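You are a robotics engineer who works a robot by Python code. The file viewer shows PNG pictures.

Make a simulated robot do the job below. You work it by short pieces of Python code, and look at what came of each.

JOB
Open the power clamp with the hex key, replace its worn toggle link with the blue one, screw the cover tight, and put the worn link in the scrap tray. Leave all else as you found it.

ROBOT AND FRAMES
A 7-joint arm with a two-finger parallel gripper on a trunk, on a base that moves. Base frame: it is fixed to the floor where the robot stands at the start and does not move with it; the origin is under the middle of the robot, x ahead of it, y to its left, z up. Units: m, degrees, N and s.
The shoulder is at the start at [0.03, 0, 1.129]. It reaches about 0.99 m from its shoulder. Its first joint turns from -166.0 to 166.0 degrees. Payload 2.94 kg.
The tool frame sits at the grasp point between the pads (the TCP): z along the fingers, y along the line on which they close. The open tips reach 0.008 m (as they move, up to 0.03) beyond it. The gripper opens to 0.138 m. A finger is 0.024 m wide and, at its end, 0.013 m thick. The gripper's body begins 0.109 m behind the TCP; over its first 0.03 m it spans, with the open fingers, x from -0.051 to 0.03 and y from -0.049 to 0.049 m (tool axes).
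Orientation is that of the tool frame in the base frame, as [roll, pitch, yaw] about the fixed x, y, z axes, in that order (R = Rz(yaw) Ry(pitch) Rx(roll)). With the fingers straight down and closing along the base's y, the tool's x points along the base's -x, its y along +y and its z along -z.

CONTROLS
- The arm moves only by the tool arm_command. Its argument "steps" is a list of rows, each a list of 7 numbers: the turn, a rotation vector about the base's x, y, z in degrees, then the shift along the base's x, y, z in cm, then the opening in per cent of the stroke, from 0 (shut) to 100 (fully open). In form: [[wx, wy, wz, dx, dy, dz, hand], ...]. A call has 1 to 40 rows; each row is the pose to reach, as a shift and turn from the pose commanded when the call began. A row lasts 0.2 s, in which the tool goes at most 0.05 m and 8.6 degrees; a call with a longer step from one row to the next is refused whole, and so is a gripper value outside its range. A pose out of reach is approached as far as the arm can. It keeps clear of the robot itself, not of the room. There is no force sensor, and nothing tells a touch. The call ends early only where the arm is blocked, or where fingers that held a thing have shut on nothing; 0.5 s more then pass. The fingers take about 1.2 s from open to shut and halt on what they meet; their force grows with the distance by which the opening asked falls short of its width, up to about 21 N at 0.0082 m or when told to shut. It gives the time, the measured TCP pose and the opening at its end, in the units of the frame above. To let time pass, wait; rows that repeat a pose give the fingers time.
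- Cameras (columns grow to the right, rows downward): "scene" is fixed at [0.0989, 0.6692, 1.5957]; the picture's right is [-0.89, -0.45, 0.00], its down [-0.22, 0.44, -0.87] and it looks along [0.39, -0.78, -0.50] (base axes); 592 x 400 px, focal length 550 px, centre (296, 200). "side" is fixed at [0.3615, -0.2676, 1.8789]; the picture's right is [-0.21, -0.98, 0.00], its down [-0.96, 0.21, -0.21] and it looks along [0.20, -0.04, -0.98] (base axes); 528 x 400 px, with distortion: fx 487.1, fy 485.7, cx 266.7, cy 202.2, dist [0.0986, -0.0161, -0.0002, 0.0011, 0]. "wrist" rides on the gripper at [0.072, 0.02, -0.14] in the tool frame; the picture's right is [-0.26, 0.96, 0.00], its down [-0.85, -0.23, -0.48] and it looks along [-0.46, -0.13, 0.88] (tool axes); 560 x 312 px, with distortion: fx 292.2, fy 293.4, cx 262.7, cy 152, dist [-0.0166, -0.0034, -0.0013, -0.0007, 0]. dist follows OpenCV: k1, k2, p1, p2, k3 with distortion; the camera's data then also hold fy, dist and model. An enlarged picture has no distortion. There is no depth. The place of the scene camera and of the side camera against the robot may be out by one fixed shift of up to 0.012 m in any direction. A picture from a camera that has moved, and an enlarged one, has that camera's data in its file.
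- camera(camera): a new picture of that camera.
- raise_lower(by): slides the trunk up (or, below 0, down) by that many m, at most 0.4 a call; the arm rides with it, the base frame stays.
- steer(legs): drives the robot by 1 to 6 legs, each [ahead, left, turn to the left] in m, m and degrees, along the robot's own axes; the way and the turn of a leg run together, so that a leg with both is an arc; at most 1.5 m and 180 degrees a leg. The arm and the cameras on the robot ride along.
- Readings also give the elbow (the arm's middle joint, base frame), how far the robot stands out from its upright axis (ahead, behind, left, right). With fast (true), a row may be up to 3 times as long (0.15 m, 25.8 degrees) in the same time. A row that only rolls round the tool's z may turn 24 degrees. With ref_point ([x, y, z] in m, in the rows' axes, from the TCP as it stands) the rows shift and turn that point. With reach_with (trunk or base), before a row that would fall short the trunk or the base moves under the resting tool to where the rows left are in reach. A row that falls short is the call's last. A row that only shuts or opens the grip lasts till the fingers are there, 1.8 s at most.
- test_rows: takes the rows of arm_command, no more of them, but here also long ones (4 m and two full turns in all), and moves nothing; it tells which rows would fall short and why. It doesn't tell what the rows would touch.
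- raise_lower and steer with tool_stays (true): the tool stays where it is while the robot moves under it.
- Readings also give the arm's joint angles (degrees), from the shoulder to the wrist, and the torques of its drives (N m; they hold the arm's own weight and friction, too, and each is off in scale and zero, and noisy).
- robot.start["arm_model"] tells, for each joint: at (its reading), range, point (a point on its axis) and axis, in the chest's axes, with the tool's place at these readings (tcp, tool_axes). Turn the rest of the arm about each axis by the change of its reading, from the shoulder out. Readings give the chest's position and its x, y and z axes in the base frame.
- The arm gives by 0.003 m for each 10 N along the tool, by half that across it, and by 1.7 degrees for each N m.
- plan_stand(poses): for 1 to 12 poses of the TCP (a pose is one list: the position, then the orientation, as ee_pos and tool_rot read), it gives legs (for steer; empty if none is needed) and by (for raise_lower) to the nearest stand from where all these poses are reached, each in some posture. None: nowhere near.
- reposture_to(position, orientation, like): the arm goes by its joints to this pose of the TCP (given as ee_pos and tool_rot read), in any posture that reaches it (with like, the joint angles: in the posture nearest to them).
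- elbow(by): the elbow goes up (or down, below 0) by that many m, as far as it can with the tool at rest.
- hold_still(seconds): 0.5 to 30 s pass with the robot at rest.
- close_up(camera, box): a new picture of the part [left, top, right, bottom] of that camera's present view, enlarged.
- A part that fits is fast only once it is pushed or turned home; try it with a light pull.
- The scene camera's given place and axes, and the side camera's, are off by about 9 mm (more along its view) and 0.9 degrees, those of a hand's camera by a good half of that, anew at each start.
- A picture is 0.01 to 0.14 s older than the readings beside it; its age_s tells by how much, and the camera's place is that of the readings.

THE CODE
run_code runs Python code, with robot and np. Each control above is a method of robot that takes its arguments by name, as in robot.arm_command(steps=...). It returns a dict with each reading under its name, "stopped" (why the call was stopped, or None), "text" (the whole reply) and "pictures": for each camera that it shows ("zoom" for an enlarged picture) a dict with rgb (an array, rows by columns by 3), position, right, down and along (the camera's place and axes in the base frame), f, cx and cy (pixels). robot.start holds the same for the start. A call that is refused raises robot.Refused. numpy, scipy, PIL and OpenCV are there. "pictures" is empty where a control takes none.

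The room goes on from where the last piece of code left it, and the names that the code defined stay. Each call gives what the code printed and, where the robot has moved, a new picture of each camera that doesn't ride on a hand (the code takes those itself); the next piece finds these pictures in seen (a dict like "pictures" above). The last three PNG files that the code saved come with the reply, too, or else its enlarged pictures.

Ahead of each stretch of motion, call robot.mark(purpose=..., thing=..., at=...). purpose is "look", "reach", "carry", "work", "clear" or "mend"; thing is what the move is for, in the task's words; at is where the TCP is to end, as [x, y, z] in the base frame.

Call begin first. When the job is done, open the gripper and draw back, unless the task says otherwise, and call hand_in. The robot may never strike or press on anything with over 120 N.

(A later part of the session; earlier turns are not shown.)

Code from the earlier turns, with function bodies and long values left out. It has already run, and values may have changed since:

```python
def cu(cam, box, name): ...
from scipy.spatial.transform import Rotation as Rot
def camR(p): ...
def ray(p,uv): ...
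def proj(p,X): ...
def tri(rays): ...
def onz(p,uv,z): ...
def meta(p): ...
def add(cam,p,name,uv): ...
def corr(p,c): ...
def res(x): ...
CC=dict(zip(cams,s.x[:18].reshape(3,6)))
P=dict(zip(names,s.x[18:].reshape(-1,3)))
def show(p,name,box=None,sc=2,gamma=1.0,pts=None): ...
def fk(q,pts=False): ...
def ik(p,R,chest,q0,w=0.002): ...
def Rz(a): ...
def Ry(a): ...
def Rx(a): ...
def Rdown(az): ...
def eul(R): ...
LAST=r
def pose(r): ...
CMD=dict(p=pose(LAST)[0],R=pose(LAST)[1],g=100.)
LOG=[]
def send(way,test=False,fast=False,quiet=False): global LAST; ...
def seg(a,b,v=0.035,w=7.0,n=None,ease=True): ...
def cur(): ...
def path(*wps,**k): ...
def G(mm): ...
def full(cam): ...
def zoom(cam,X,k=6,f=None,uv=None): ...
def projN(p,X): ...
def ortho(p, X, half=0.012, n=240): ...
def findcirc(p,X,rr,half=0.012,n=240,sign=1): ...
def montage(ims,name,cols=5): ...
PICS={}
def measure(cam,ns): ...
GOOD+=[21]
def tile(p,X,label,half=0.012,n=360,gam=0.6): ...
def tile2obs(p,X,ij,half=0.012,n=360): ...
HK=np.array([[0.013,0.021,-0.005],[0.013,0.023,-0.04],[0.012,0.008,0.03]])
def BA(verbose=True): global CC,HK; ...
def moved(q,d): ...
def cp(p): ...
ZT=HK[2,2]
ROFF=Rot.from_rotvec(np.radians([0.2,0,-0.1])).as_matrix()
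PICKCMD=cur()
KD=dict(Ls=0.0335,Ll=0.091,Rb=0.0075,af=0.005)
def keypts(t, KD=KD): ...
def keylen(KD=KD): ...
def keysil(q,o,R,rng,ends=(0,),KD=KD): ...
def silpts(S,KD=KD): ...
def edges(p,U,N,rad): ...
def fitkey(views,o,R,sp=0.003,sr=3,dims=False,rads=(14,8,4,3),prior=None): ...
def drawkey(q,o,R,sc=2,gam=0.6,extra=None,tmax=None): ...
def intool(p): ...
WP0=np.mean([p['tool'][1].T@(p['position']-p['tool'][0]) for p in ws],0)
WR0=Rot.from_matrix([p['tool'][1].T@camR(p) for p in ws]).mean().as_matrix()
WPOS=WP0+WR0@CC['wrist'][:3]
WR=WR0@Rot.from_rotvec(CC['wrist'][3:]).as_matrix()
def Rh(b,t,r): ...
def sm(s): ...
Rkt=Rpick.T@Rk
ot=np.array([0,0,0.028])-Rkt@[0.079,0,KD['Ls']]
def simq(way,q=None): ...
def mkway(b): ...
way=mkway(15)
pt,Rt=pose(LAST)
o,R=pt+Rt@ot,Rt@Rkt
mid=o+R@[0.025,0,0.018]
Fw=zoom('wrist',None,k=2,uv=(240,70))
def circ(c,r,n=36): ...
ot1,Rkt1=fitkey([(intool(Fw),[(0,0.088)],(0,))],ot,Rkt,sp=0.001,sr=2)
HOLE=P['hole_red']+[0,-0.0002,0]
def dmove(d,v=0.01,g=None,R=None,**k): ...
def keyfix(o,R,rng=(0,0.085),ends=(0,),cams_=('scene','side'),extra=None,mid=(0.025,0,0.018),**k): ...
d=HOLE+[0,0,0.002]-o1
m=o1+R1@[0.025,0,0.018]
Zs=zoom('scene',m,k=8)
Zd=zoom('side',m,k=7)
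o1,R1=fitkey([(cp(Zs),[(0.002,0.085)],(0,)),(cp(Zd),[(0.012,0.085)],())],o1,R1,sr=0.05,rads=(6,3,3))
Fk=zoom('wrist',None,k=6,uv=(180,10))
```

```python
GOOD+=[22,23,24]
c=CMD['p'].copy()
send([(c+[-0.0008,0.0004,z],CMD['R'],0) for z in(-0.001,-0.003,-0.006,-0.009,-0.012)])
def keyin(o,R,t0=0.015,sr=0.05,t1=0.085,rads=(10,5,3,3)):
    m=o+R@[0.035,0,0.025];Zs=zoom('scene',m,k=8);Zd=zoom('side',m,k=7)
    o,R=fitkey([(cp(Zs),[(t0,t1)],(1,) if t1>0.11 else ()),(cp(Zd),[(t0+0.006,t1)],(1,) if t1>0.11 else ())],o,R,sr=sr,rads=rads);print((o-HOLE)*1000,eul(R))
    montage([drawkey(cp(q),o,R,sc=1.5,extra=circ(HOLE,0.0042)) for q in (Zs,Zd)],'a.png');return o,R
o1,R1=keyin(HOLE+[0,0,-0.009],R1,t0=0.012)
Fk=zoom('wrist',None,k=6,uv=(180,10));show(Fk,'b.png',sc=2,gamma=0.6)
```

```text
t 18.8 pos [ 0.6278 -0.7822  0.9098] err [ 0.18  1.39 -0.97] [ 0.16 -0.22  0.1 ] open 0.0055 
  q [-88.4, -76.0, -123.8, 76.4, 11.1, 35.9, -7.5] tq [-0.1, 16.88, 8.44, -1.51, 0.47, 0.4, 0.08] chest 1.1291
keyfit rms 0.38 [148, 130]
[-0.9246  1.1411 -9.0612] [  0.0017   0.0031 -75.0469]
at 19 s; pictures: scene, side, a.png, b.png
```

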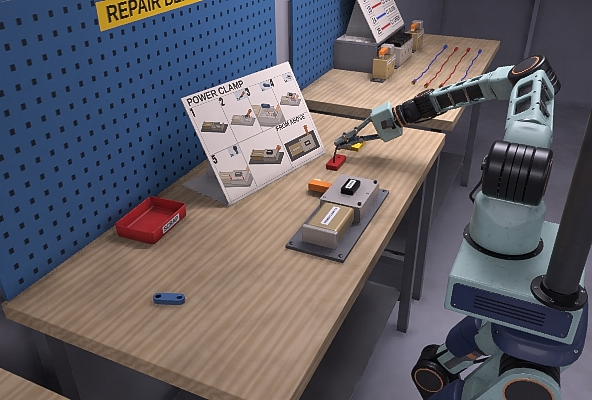

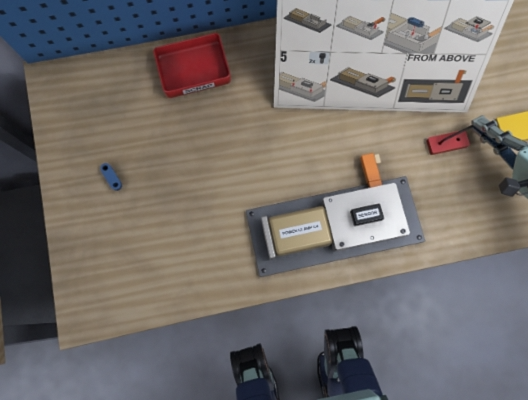

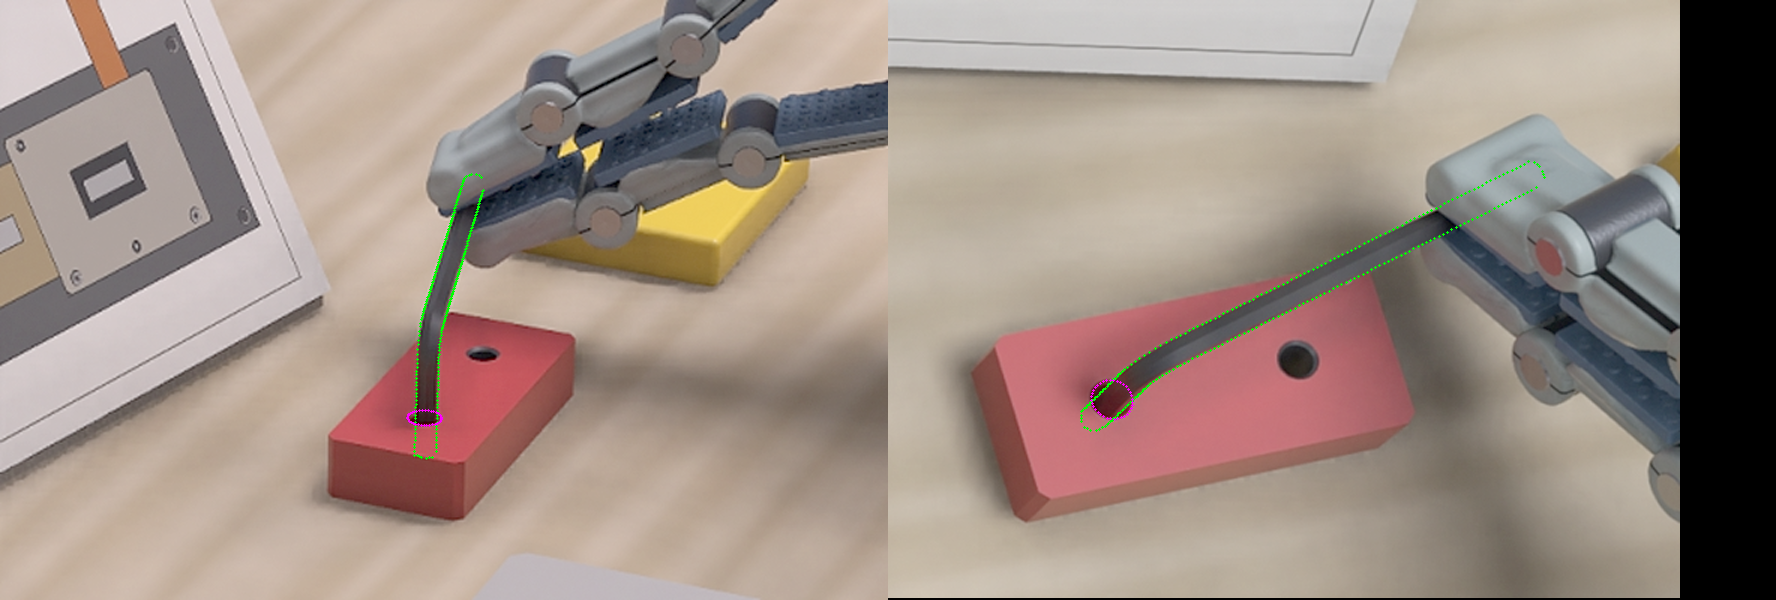

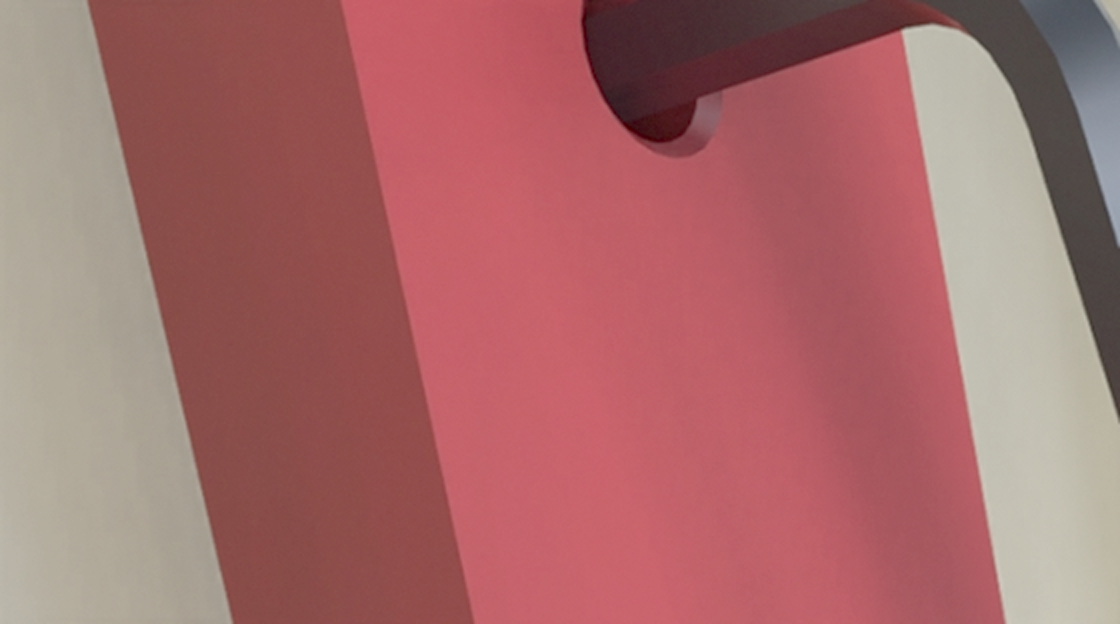

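```python
c=CMD['p'].copy()
send([(c+[0.0003,-0.0003,z],CMD['R'],0) for z in(-0.002,-0.004)]+[(c+[0.0003,-0.0003,-0.004],CMD['R'],G(15))])
STANDCMD=cur()
o1,R1=keyin(HOLE+[0,0,-0.014],R1,t0=0.017,sr=3)
Fk=zoom('wrist',None,k=2,uv=(240,70));show(Fk,'b.png',sc=2,gamma=0.6)
montage(measure('side',['hole_dark'])+measure('scene',['hole_dark']),'c.png')
```

```text
t 19.6 pos [ 0.6274 -0.7842  0.9068] err [-0.52 -0.31  0.03] [ 0.25 -0.19  0.2 ] open 0.0145 
  q [-88.7, -76.6, -124.0, 75.7, 10.9, 36.2, -7.7] tq [0.14, 17.5, 8.41, -1.42, 0.55, 0.2, 0.07] chest 1.1292
keyfit rms 0.31 [136, 126]
[  0.3268   0.8857 -14.0792] [ -0.4314   7.5192 -70.1091]
25 side hole_dark [-0.09 -0.05  0.  ] 4.2 0.75
26 scene hole_dark [ 0.05 -0.16  0.  ] 4.2 0.54
at 20 s; pictures: scene, side, a.png, b.png, c.png
```

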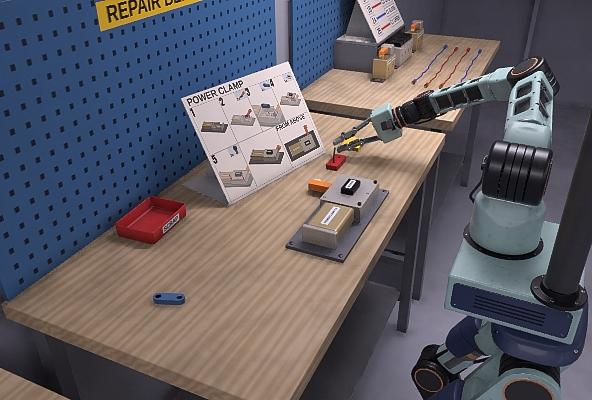

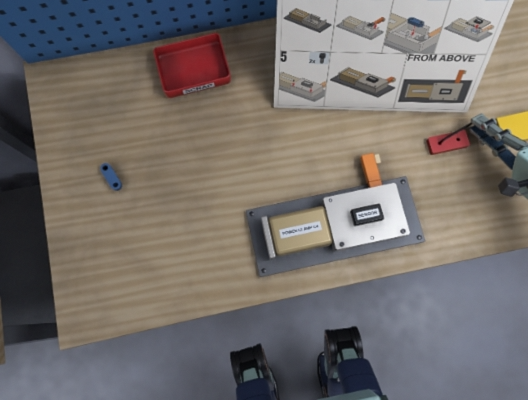

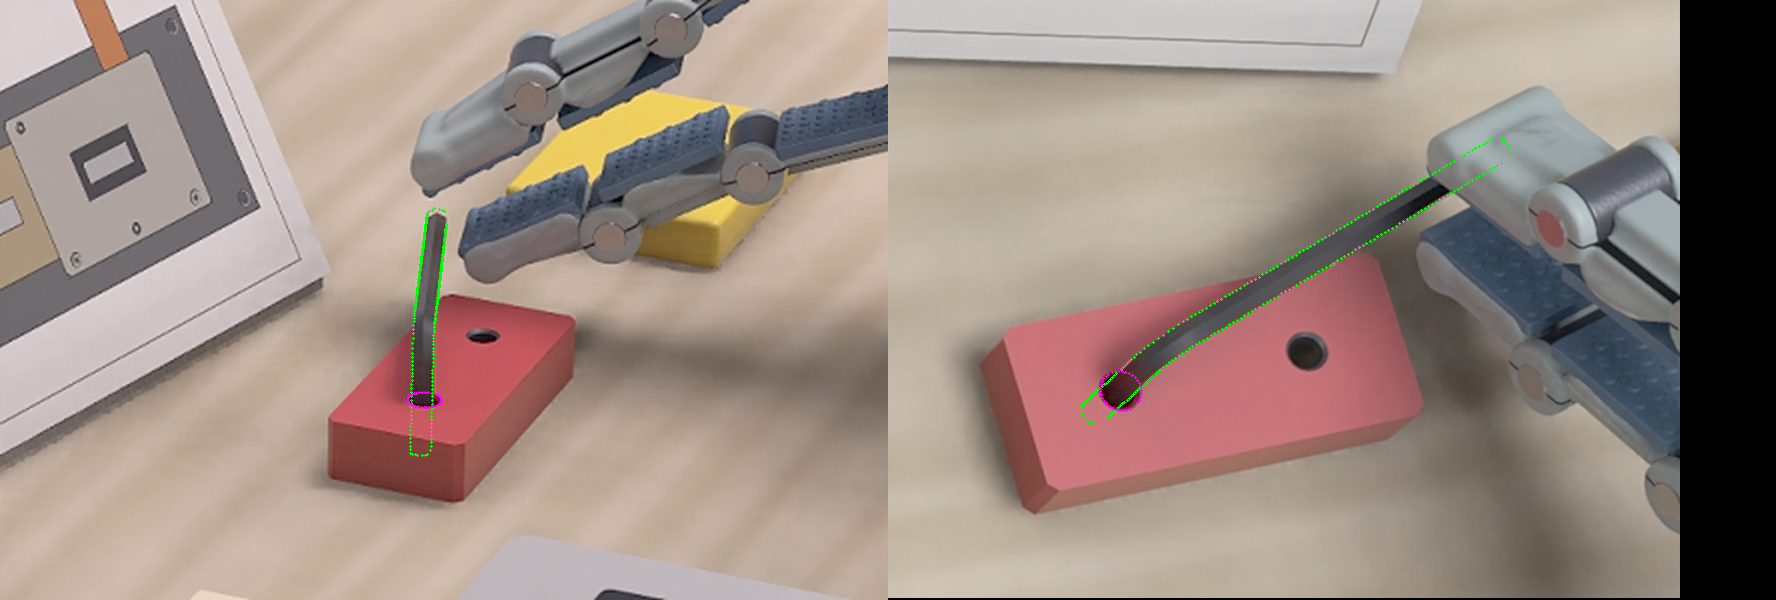

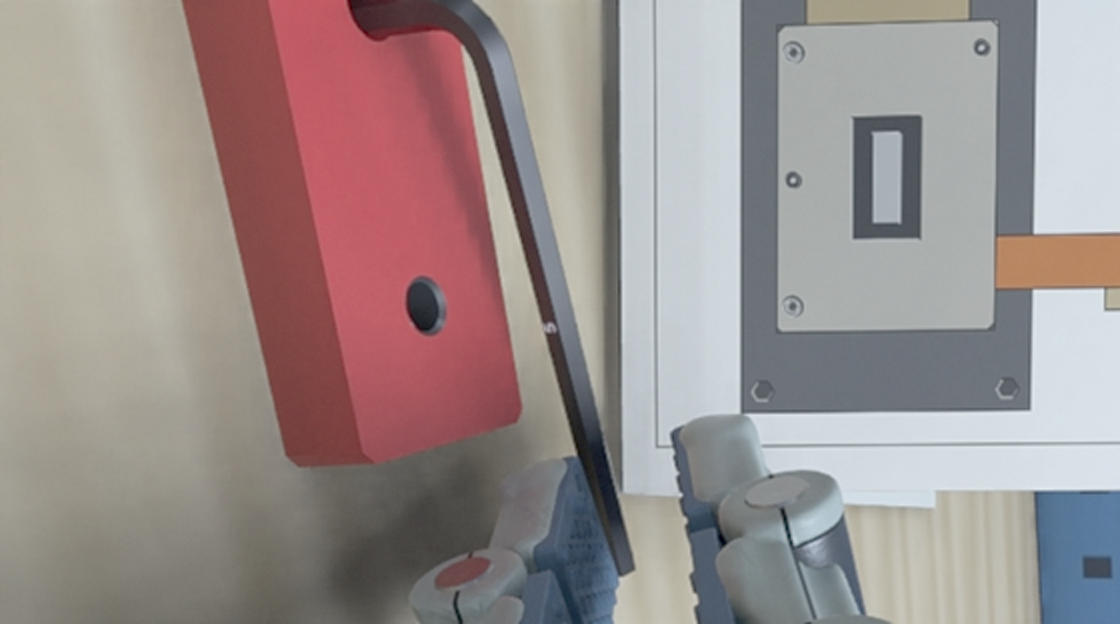

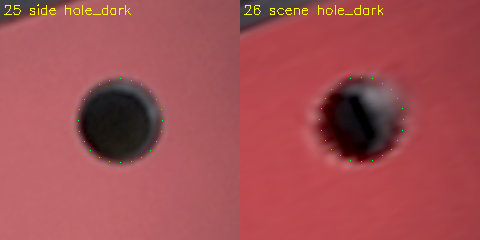

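```python
o1,R1=keyin(o1,R1,t0=0.017,sr=3,t1=0.1,rads=(4,3))
DG=0.038;ZG=0.023
FLIP=np.diag([-1.,1,-1])
Rg=R1@FLIP;pg=o1+R1@[DG,0,KD['Ls']]-Rg[:,2]*ZG
OFF=np.array([-0.0005,0.0008,-0.0002])
def tipway(tips,Rs,gs): return [(t-R[:,2]*ZT,R,g) for t,R,g in zip(tips,Rs,gs)]
def bez(pts,s):
    from math import comb
    n=len(pts)-1;return sum(comb(n,i)*s**i*(1-s)**(n-i)*np.array(p,float) for i,p in enumerate(pts))
def slerp(Ra,Rb,s): return Rot.from_rotvec(Rot.from_matrix(Rb@Ra.T).as_rotvec()*s).as_matrix()@Ra
Ra=CMD['R'];ta=CMD['p']+Ra[:,2]*ZT;Rb=ROFF.T@Rg;tb=pg-OFF+Rg[:,2]*(ZT-0.018)
ss=np.arange(1,12)/11
way=tipway([bez([ta,ta-Ra[:,2]*0.02+[0,0,0.004],tb+[0,0,0.02],tb],s) for s in ss],[slerp(Ra,Rb,0.5*s+0.5*sm(s)) for s in ss],[G(15)]*11)
robot.mark(purpose='reach',thing='hex key',at=[float(v) for v in pg])
send(way)
o1,R1=keyin(o1,R1,t0=0.017,sr=0.3,t1=0.045,rads=(4,3))
Fk=zoom('wrist',None,k=2.5,uv=(250,100));pt,Rt=pose(LAST)
montage([drawkey(cp(Fk),o1,R1)],'b.png')
montage(measure('wrist',['hole_red']),'c.png')
```

```text
keyfit rms 0.23 [166, 155]
[  0.0296   1.9225 -13.3432] [ -0.2018  10.2369 -69.8696]
t 22.6 pos [ 0.6431 -0.7476  0.9286] err [-3.17 -0.97  3.71] [ 0.73 -3.59 -0.74] open 0.0145 
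  q [-135.0, -79.9, -140.9, 12.0, -30.4, 96.9, 32.9] tq [0.57, 21.02, 1.66, -3.37, 0.03, 0.29, -0.02] chest 1.1295
keyfit rms 0.44 [53, 44]
[ -0.1447   2.3024 -13.2051] [ -0.2832  10.2325 -69.7535]
27 wrist hole_red [-1.56 -2.46  0.  ] 4.37 0.68
at 23 s; pictures: scene, side, a.png, b.png, c.png
```

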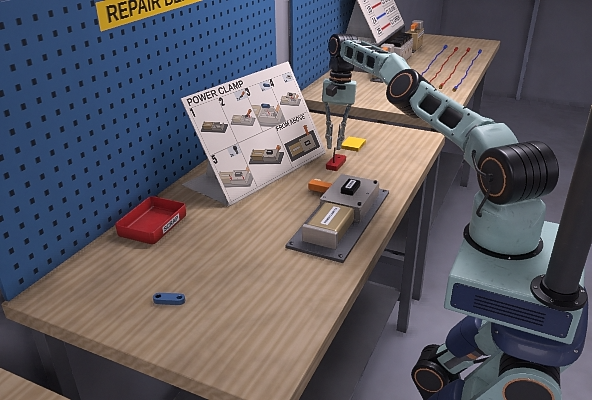

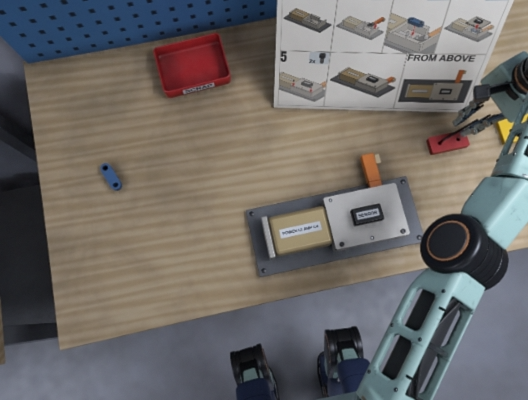

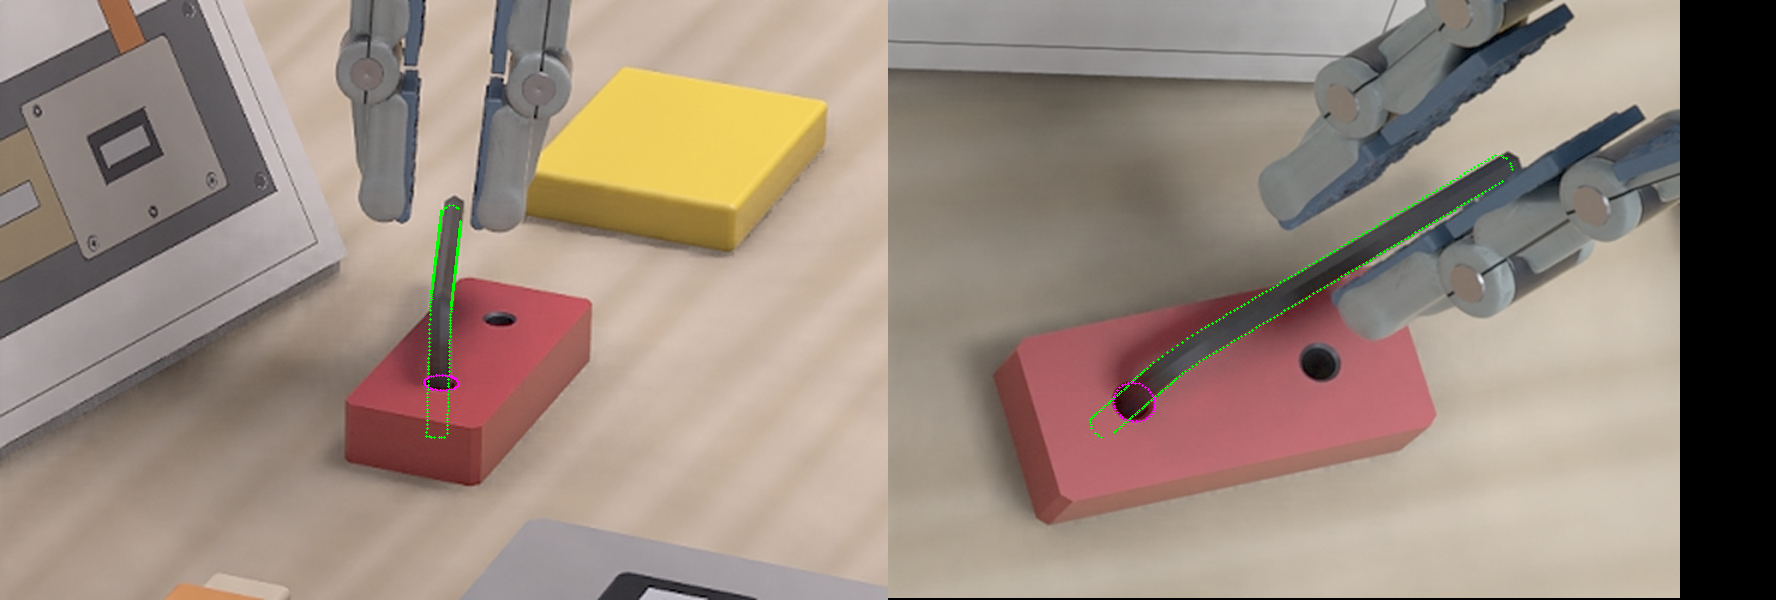

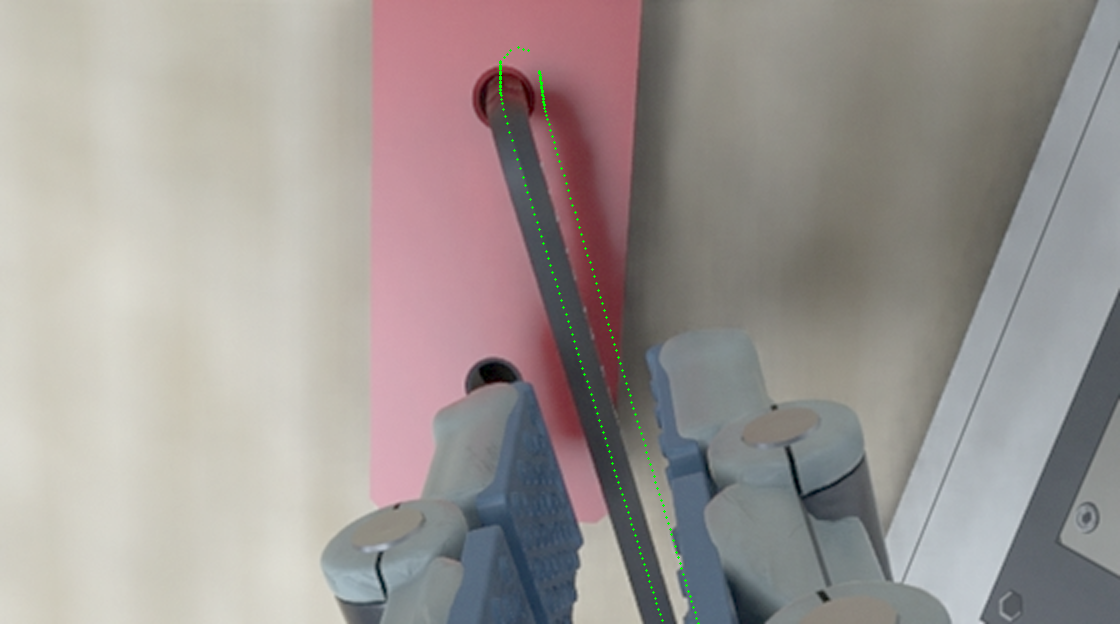

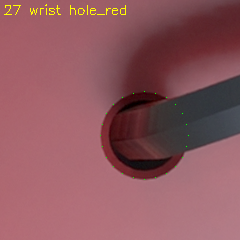

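```python
GOOD+=[27,2]
m=o1+R1@[0.035,0,0.03];Zs=zoom('scene',m,k=8);Zd=zoom('side',m,k=7)
o2,R2=fitkey([(cp(Zs),[(0.017,0.12)],(1,)),(cp(Zd),[(0.023,0.06),(0.10,0.115)],(1,))],HOLE+[0,0.0004,-0.0145],Rz(-70)@Ry(5),sr=3,rads=(8,5,3,3));print((o2-HOLE)*1000,eul(R2))
montage([drawkey(cp(q),o2,R2,sc=1.5,extra=circ(HOLE,0.0042)) for q in (Zs,Zd)],'a.png')
import inspect
Pold={k:v.copy() for k,v in P.items()};CCold={k:v.copy() for k,v in CC.items()}
BA()
for c,r in LOG:
    a,B=fk(r['joint angles']);Rc=Rz(-0.43);a=Rc@a+np.array([0.0834,-0.3227,1.129])
    print(r['clock'],((np.array(r['ee_pos'])-c['p'])*1000).round(1),((a-c['p'])*1000).round(1),r['chest position'],r['robot x, y, heading'])
```

```text
keyfit rms 0.44 [210, 110]
[  0.8334   1.9916 -10.5896] [  1.4994  10.4268 -70.029 ]
cost 21.22174452430817 n 182 max 2.0574584285608526 135
[[ 0.0087  0.0003  0.0014 -0.0024  0.0119  0.0186]
 [ 0.0045 -0.0015 -0.0001  0.0071 -0.0033 -0.0022]
 [ 0.0015  0.0029 -0.0068 -0.0026  0.0021  0.0126]] 
 [0.0003 0.0008 0.001  0.0024 0.0018 0.0021] 
 [[ 0.0142  0.022  -0.0092]
 [ 0.0136  0.0231 -0.0489]
 [ 0.0123  0.0085  0.0283]]
0.0 [0.62 0.09 0.85] [-0.06 -0.04  0.01]
3.3 [ 0.01 -0.    0.32] [-0.05 -0.12 -0.13]
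5.8 [-0.02 -0.9  -0.51] [ 0.02  0.08 -0.09]
7.7 [ 0.29 -1.24  1.02] [-0.08 -0.01 -0.  ]
16.5 [-0.51  0.3  -0.75] [-0.04  0.02  0.04]
17.3 [-0.09  1.17 -0.07] [0.03 0.   0.  ]
22.6 [ 0.26  0.61 -0.02] [ 0.02 -0.01 -0.02]
bolt [ 0.4406 -0.6075  0.8734] [0.7 0.7 1.1]
dowel [ 0.455  -0.5032  0.9142] [0.8 0.6 1. ]
dowel2 [ 0.5465 -0.4407  0.9142] [0.9 0.8 1. ]
hole_dark [ 0.627  -0.7424  0.8772] [0.6 0.5 0.8]
hole_red [ 0.6267 -0.7024  0.8772] [0.6 0.5 0.8]
keymark [ 0.6125 -0.8523  0.8803] [0.7 0.5 0.9]
keytip [ 0.6125 -0.805   0.8769] [0.7 0.7 1. ]
ldark [0.723  0.0051 0.8736] [2.  1.9 1.7]
lplain [ 0.6819 -0.0105  0.8736] [1.9 1.9 1.7]
scrA [ 0.4548 -0.4412  0.9198] [0.9 0.7 1. ]
scrB [ 0.4553 -0.5651  0.9198] [0.7 0.5 1. ]
5.8 [ 0.3  1.2 -0.8] [ 0.5  0.3 -0.8] [0.0831, -0.3224, 1.1295] [0.0829, -0.3219, -0.5]
7.7 [-0.4  2.8  1.4] [-0.   2.1  1.5] [0.0833, -0.3224, 1.1285] [0.0829, -0.3218, -0.5]
8.7 [-0.2  1.9  0.4] [0.1 2.3 0.5] [0.083, -0.3222, 1.1286] [0.0829, -0.3219, -0.5]
10.0 [-3.   0.9 -2.6] [-2.6  1.4 -1.1] [0.0844, -0.323, 1.1282] [0.0829, -0.3219, -0.5]
16.5 [-0.4 -0.   0.1] [-0.7  0.1 -0.8] [0.0845, -0.3218, 1.1292] [0.0829, -0.3219, -0.5]
17.3 [ 0.2 -0.3 -0.8] [ 0.2 -0.1  0.4] [0.0844, -0.3217, 1.1291] [0.0829, -0.3219, -0.5]
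18.8 [ 0.2  1.4 -1. ] [-0.2  1.2  0.5] [0.0844, -0.3218, 1.1291] [0.0829, -0.3219, -0.5]
19.6 [-0.5 -0.3  0. ] [-0.1  0.6 -0.5] [0.0844, -0.3218, 1.1292] [0.0829, -0.3219, -0.5]
22.6 [-3.2 -1.   3.7] [-2.8 -1.   4.5] [0.0848, -0.3216, 1.1295] [0.0829, -0.3219, -0.5]
at 23 s; pictures: a.png
```

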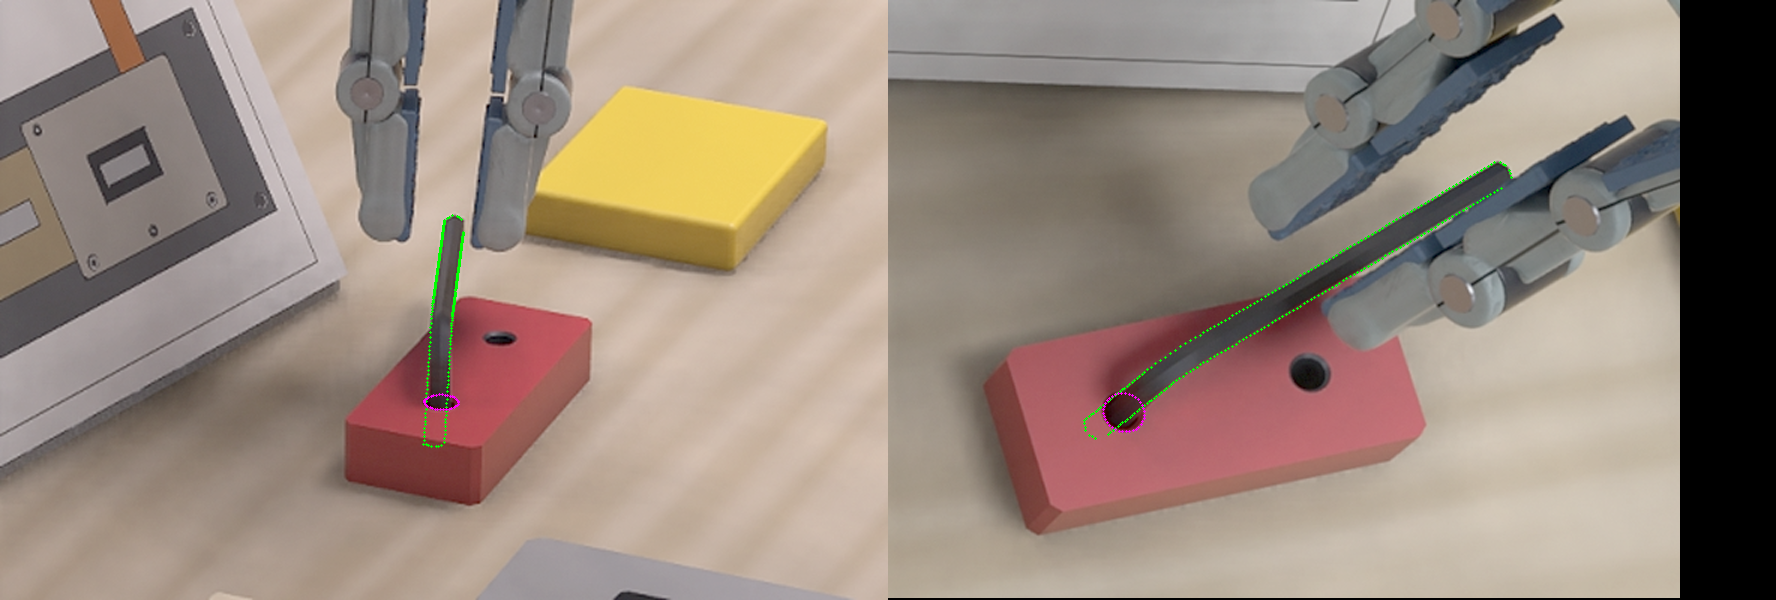

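```python
def updW():
    global WPOS,WR,ZT
    WPOS=WP0+WR0@CC['wrist'][:3];WR=WR0@Rot.from_rotvec(CC['wrist'][3:]).as_matrix();ZT=HK[2,2]
ws=list({v['stop']:v for k,v in PICS.items() if isinstance(k,tuple) and k[0]=='wrist' and v is not None}.values())
for p in ws: print(p['stop'],p['tool'][1].T@(p['position']-p['tool'][0]),eul(WR0.T@p['tool'][1].T@camR(p)))
WP0=np.mean([p['tool'][1].T@(p['position']-p['tool'][0]) for p in ws],0);WR0=Rot.from_matrix([p['tool'][1].T@camR(p) for p in ws]).mean().as_matrix();updW()
sh=P['hole_red']-Pold['hole_red'];HOLE=P['hole_red'].copy()
o1=HOLE+Rz(-70)@[-0.0014,0,-0.0135];R1=Rz(-70)@Ry(8.5)
Rg=Rdown(110);ZG=ZT-0.0085;pg=o1+R1@[0.037,0,KD['Ls']]+[0,0,ZG];print(pg)
OFF=np.array([-0.0003,0.0008,0.0])
way=[(pg-OFF+[0,0,0.014],ROFF.T@slerp(pose(LAST)[1],Rg,0.7),G(15))]+[(pg-OFF+[0,0,z],ROFF.T@Rg,G(15)) for z in(0.009,0.004,0)]
print(CMD['p'],pose(LAST)[0],LAST['text'])
send(way,test=True)
```

```text
3.3 [ 0.0725  0.0189 -0.1404] [0.0684 0.0482 0.0985]
5.8 [ 0.0729  0.0173 -0.1411] [-0.045   0.012  -0.0403]
7.7 [ 0.0743  0.0191 -0.1398] [ 0.028  -0.078  -0.0435]
16.5 [ 0.0721  0.0199 -0.1388] [-0.0664 -0.0055 -0.0364]
17.3 [ 0.0712  0.0212 -0.1399] [-0.0423 -0.0602 -0.2078]
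22.6 [ 0.0715  0.0195 -0.1423] [ 0.0227 -0.0639 -0.0711]
[ 0.6404 -0.7399  0.9102]
[ 0.6463 -0.7466  0.9249] [ 0.6431 -0.7476  0.9286] clock: 22.6
ee_pos: [0.6431, -0.7476, 0.9286]
tool_rot: [176.6, -9.5, 110.1]
opening: 0.0145
joint angles: [-135.0, -79.9, -140.9, 12.0, -30.4, 96.9, 32.9]
joint torques: [0.57, 21.02, 1.66, -3.37, 0.03, 0.29, -0.02]
elbow: [0.3792, -0.5639, 1.1625]
out of reach, approached as far as the arm can: row 11 (row 11: the arm is stretched; short by 0.005 m and 4.0 degrees)
joints allow a turn about the tool's z of: [140.0, -210.0]
trunk travel left (down, up): [-0.349, 0.105]
robot x, y, heading: [0.0829, -0.3219, -0.5]
stands out: [0.619, 0.283, 0.283, 0.523]
chest position: [0.0848, -0.3216, 1.1295]
chest axes: [[1.0, -0.0076, -0.0005], [0.0076, 1.0, -0.0002], [0.0005, 0.0002, 1.0]]
every row is in reach
at 23 s; pictures: scene, side
```

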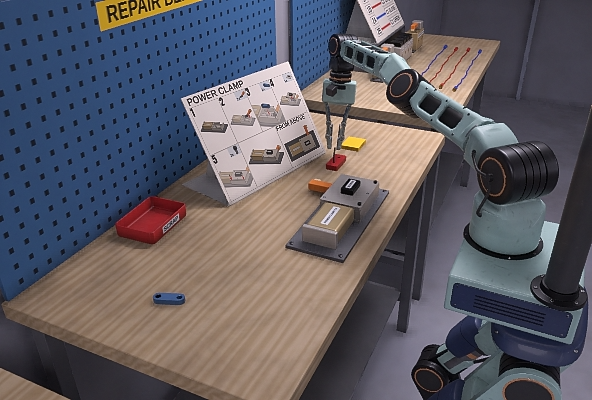

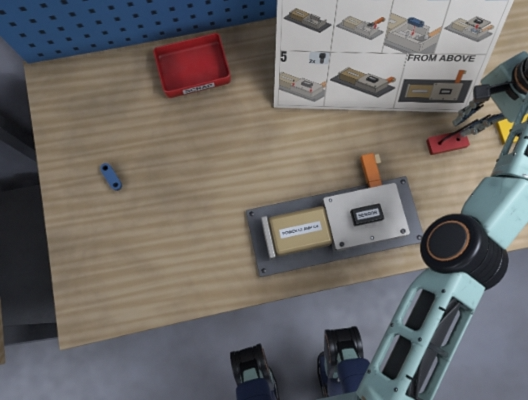

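```python
WP0=np.array([0.072,0.02,-0.14]);updW()
print(robot.test_rows(steps=[[0,0,0,0,0,0,G(15)]])['text'])
e=CMD['p']-pose(LAST)[0];er=np.degrees(Rot.from_matrix(CMD['R']@pose(LAST)[1].T).as_rotvec())
print(robot.test_rows(steps=[[*map(float,er),*map(float,e*100),G(15)]])['text'])
```

```text
every row is in reach
would fall short: row 1 (row 1: the arm is stretched; short by 0.005 m and 4.0 degrees; no clear posture reaches the last pose from here; it does with the base 0.1 m ahead and 0.0 to the left; it does with the tool turned by [-6.0, -13.0, -2.0] degrees about the base axes; with reach_with the robot looks for a place from which the rows are in reach)
at 23 s; pictures: scene, side
```

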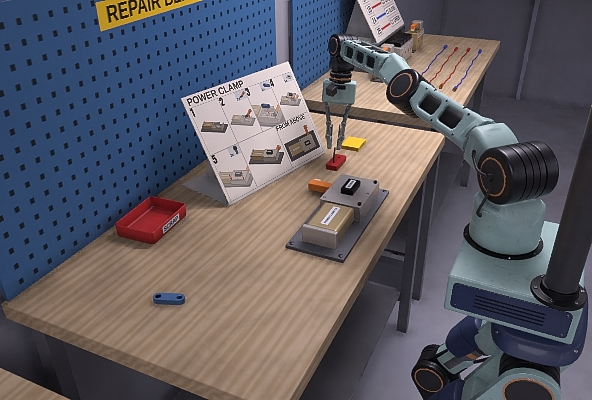

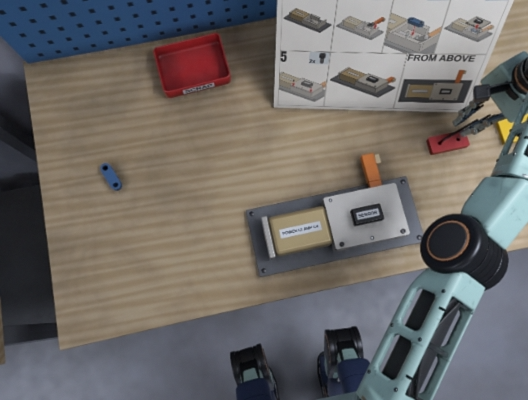

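```python
PICKCMD=(PICKCMD[0]+OFF,ROFF@PICKCMD[1],0);STANDCMD=(STANDCMD[0]+OFF,ROFF@STANDCMD[1],0)
CMD['p']=pose(LAST)[0]+[0.0002,0.0003,0.0008];CMD['R']=pose(LAST)[1]
_send=send
def send(way,test=False,**k):
    r=_send(way,test=test,**k)
    if r is not None and ('out of reach' in r['text'] or r['stopped']):
        print('!!',r['text']);CMD['p'],CMD['R']=pose(r)
    return r
def fixw(p):
    if p is not None and p['cam']=='wrist':
        tp,tR=p['tool'];R=Rot.from_matrix([tR,camR(p)@WR0.T]).mean().as_matrix();t=0.5*(tp+p['position']-R@WP0)
        p['tool']=(t,R);p['position']=t+R@WP0;p['right'],p['down'],p['along']=(R@WR0).T
    return p
_full,_zoom=full,zoom
def full(cam): return fixw(_full(cam))
def zoom(*a,**k): return fixw(_zoom(*a,**k))
way=[(pg+[0,0,0.014],slerp(CMD['R'],Rg,0.6),G(15))]+[(pg+[0,0,z],Rg,G(15)) for z in(0.009,0.004,0)]
send(way)
Fk=zoom('wrist',None,k=2.5,uv=(250,100));pt,Rt=Fk['tool']
line=np.array([[x,0,ZG-x*0.15] for x in np.arange(-0.012,0.038,0.002)]+[[0.037+0.15*z,0,ZG-0.0055+z] for z in np.arange(0,0.02,0.002)])
show(Fk,'b.png',gamma=0.6,pts=projN(intool(Fk),line)-.5)
Zs=zoom('scene',pg-[0,0,0.02],k=10);show(Zs,'a.png',gamma=0.7)
```

```text
t 23.9 pos [ 0.64   -0.7399  0.9111] err [-0.37  0.04  0.91] [-0.13  0.06 -0.  ] open 0.0145 
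  q [-124.3, -68.7, -131.5, 49.0, -45.9, 76.8, 49.3] tq [-0.37, 19.19, 4.62, -3.37, -0.1, 0.11, -0.01] chest 1.1296
at 24 s; pictures: scene, side, b.png, a.png
```

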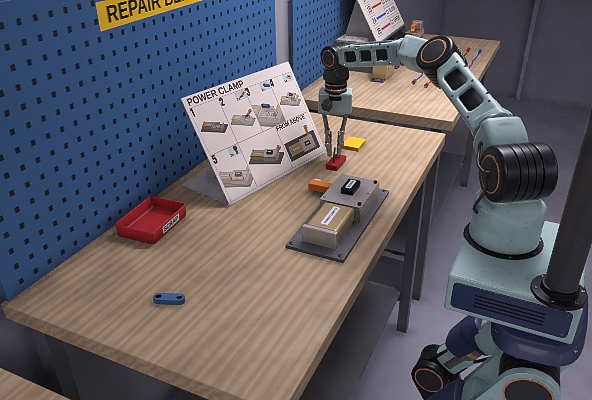

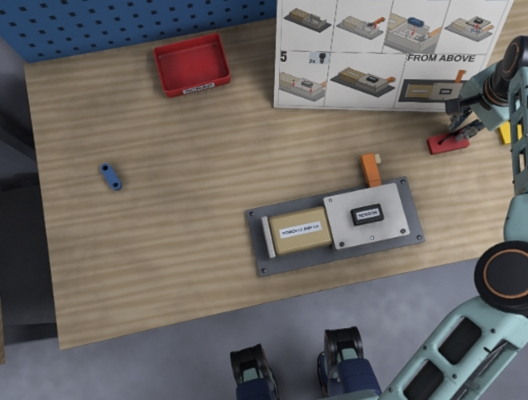

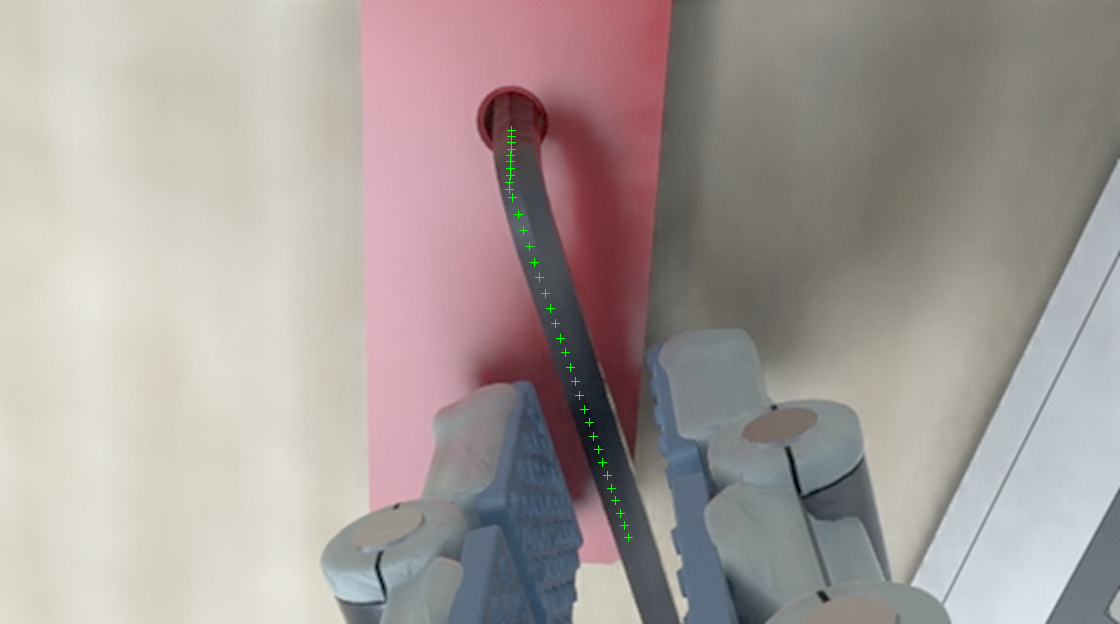

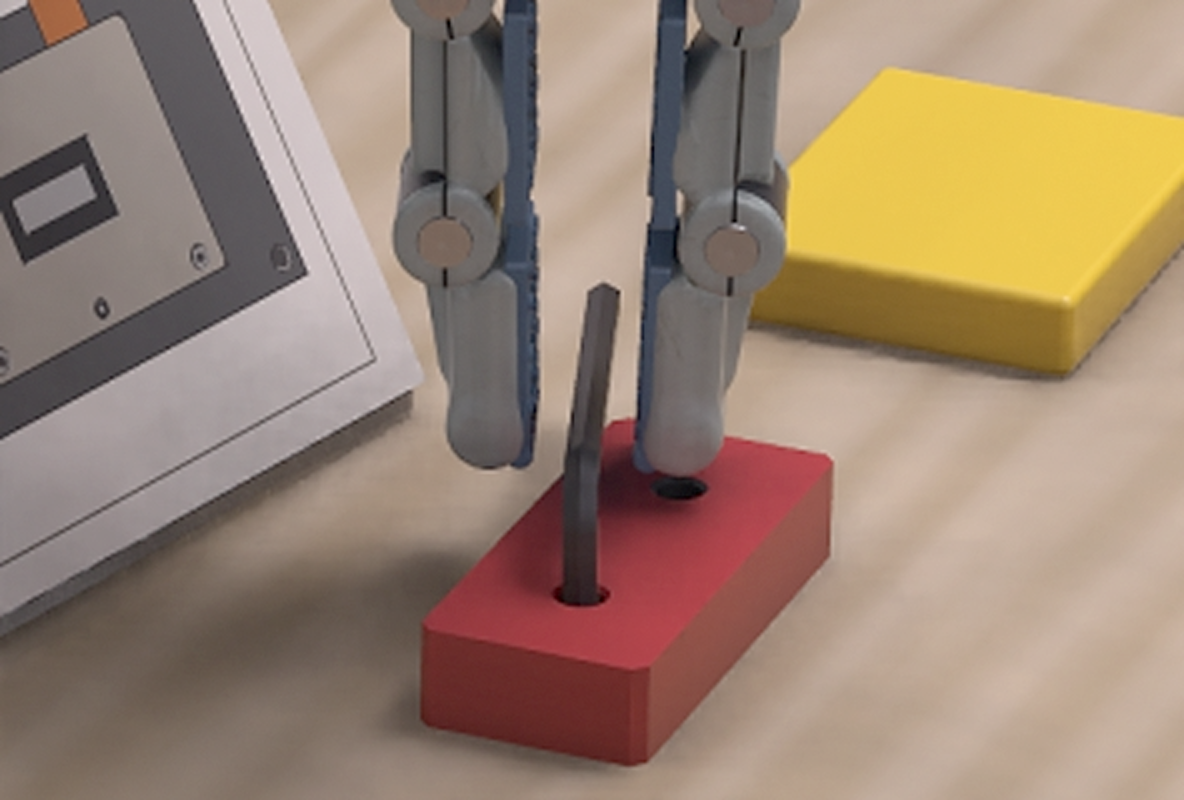

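```python
send([(CMD['p'],CMD['R'],0)])
PARK=cur()
Rkt=Rg.T@R1;ot=Rg.T@(o1-pg);print(ot)
def KP(tip,az,g=0,tilt=0):
    R=Rz(az+180)@Ry(tilt)@Rkt.T;return (np.array(tip)-R@ot,R,g)
way=[KP(HOLE+Rz(-70)@[-0.0007,0,-0.012],110,tilt=5),KP(HOLE+Rz(-70)@[-0.0002,0,-0.007],110,tilt=2),KP(HOLE+[0,0,0.001],110),KP(HOLE+[0,0,0.018],110)]
A=HOLE+[0,0,0.018];B=P['scrB']+[0,0,0.016]
ss=np.arange(1,17)/16
for azend in (0.3,60.3):
    w2=way+[KP(bez([A,A+[0,0,0.05],B+[0.02,-0.02,0.025],B],s),110+(azend-110)*s) for s in ss]
    send(w2+[KP(P['scrB'],azend+a) for a in np.arange(20,301,20)],test=True)
```

```text
t 24.4 pos [ 0.6401 -0.7397  0.911 ] err [-0.27  0.24  0.81] [-0.13  0.06 -0.  ] open 0.0052 
  q [-124.3, -68.7, -131.6, 49.0, -45.9, 76.8, 49.3] tq [0.33, 19.82, 4.84, -3.0, -0.18, -0.02, 0.06] chest 1.1296
[0.0414 0.     0.0465]
would fall short: row 35 (row 35: joint 3, 7 at its end (1 is at the shoulder); short by 0.001 m and 46.0 degrees; another posture of the arm reaches the last pose; with reach_with the robot looks for a place from which the rows are in reach)
would fall short: row 32, 33, 34 (row 32: joint 3, 7 at its end (1 is at the shoulder); short by 0.001 m and 46.0 degrees; another posture of the arm reaches the last pose; with reach_with the robot looks for a place from which the rows are in reach)
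at 24 s; pictures: scene, side
```

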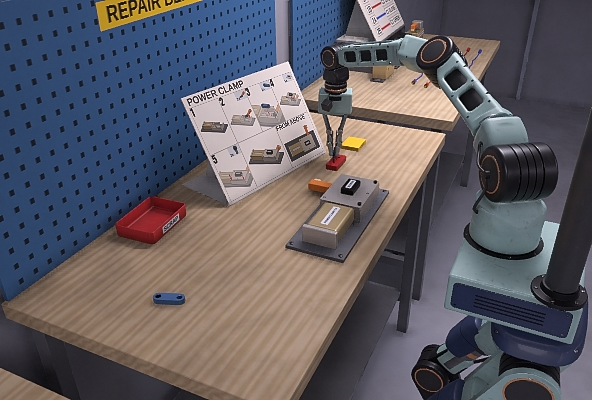

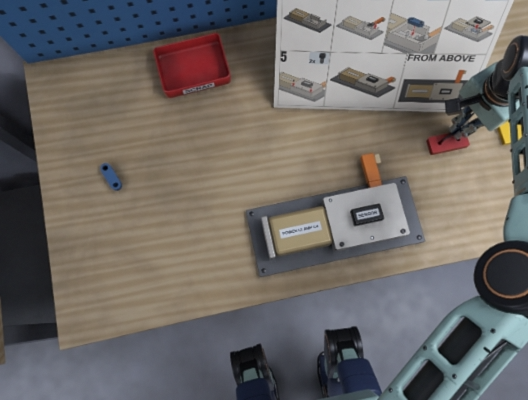

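```python
w2=way+[KP(bez([A,A+[0,0,0.06],B+[0.02,-0.02,0.03],B],s),110+(0.3-110)*s) for s in ss]
print(np.array([p+R@ot for p,R,g in w2])[::2])
robot.mark(purpose='carry',thing='hex key',at=[float(v) for v in KP(P['scrB'],0.3)[0]])
send(w2)
print(LAST['text'])
Fk=zoom('wrist',None,k=3,uv=(245,80));pt,Rt=Fk['tool'];o,R=pt+Rt@ot,Rt@Rkt
m=o+R@[0.035,0,0.015];Zs=zoom('scene',m,k=8);Zd=zoom('side',m,k=7)
montage([drawkey(cp(q),o,R,sc=1.5,extra=circ(P['scrB'],0.005)) for q in (Zs,Zd)],'a.png')
montage([drawkey(cp(Fk),o,R,extra=circ(P['scrB'],0.005))],'b.png')
```

```text
[[ 0.6265 -0.7017  0.8652]
 [ 0.6267 -0.7024  0.8782]
 [ 0.625  -0.701   0.9059]
 [ 0.6126 -0.6914  0.9238]
 [ 0.591  -0.6746  0.9372]
 [ 0.5634 -0.653   0.9463]
 [ 0.5333 -0.6292  0.9511]
 [ 0.5039 -0.6058  0.9517]
 [ 0.4785 -0.5852  0.9483]
 [ 0.4605 -0.5699  0.9409]]
t 28.9 pos [ 0.4196 -0.5635  0.9871] err [-1.63  1.79 -0.77] [ 0.2   0.1  -0.03] open 0.0048 
  q [-101.1, -25.9, -126.0, 114.5, -28.2, 61.1, 169.0] tq [0.56, 9.47, 3.06, -3.41, -0.09, 0.38, -0.03] chest 1.1298
clock: 28.9
ee_pos: [0.4196, -0.5635, 0.9871]
tool_rot: [-179.8, 8.6, 0.3]
opening: 0.0048
joint angles: [-101.1, -25.9, -126.0, 114.5, -28.2, 61.1, 169.0]
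joint torques: [0.56, 9.47, 3.06, -3.41, -0.09, 0.38, -0.03]
elbow: [0.1743, -0.4895, 1.4444]
joints allow a turn about the tool's z of: [10.0, -360.0]
trunk travel left (down, up): [-0.349, 0.104]
robot x, y, heading: [0.0829, -0.3219, -0.5]
stands out: [0.459, 0.283, 0.283, 0.287]
chest position: [0.0844, -0.3212, 1.1298]
chest axes: [[1.0, -0.0076, 0.0], [0.0076, 1.0, -0.0001], [0.0, 0.0001, 1.0]]
at 29 s; pictures: scene, side, a.png, b.png
```

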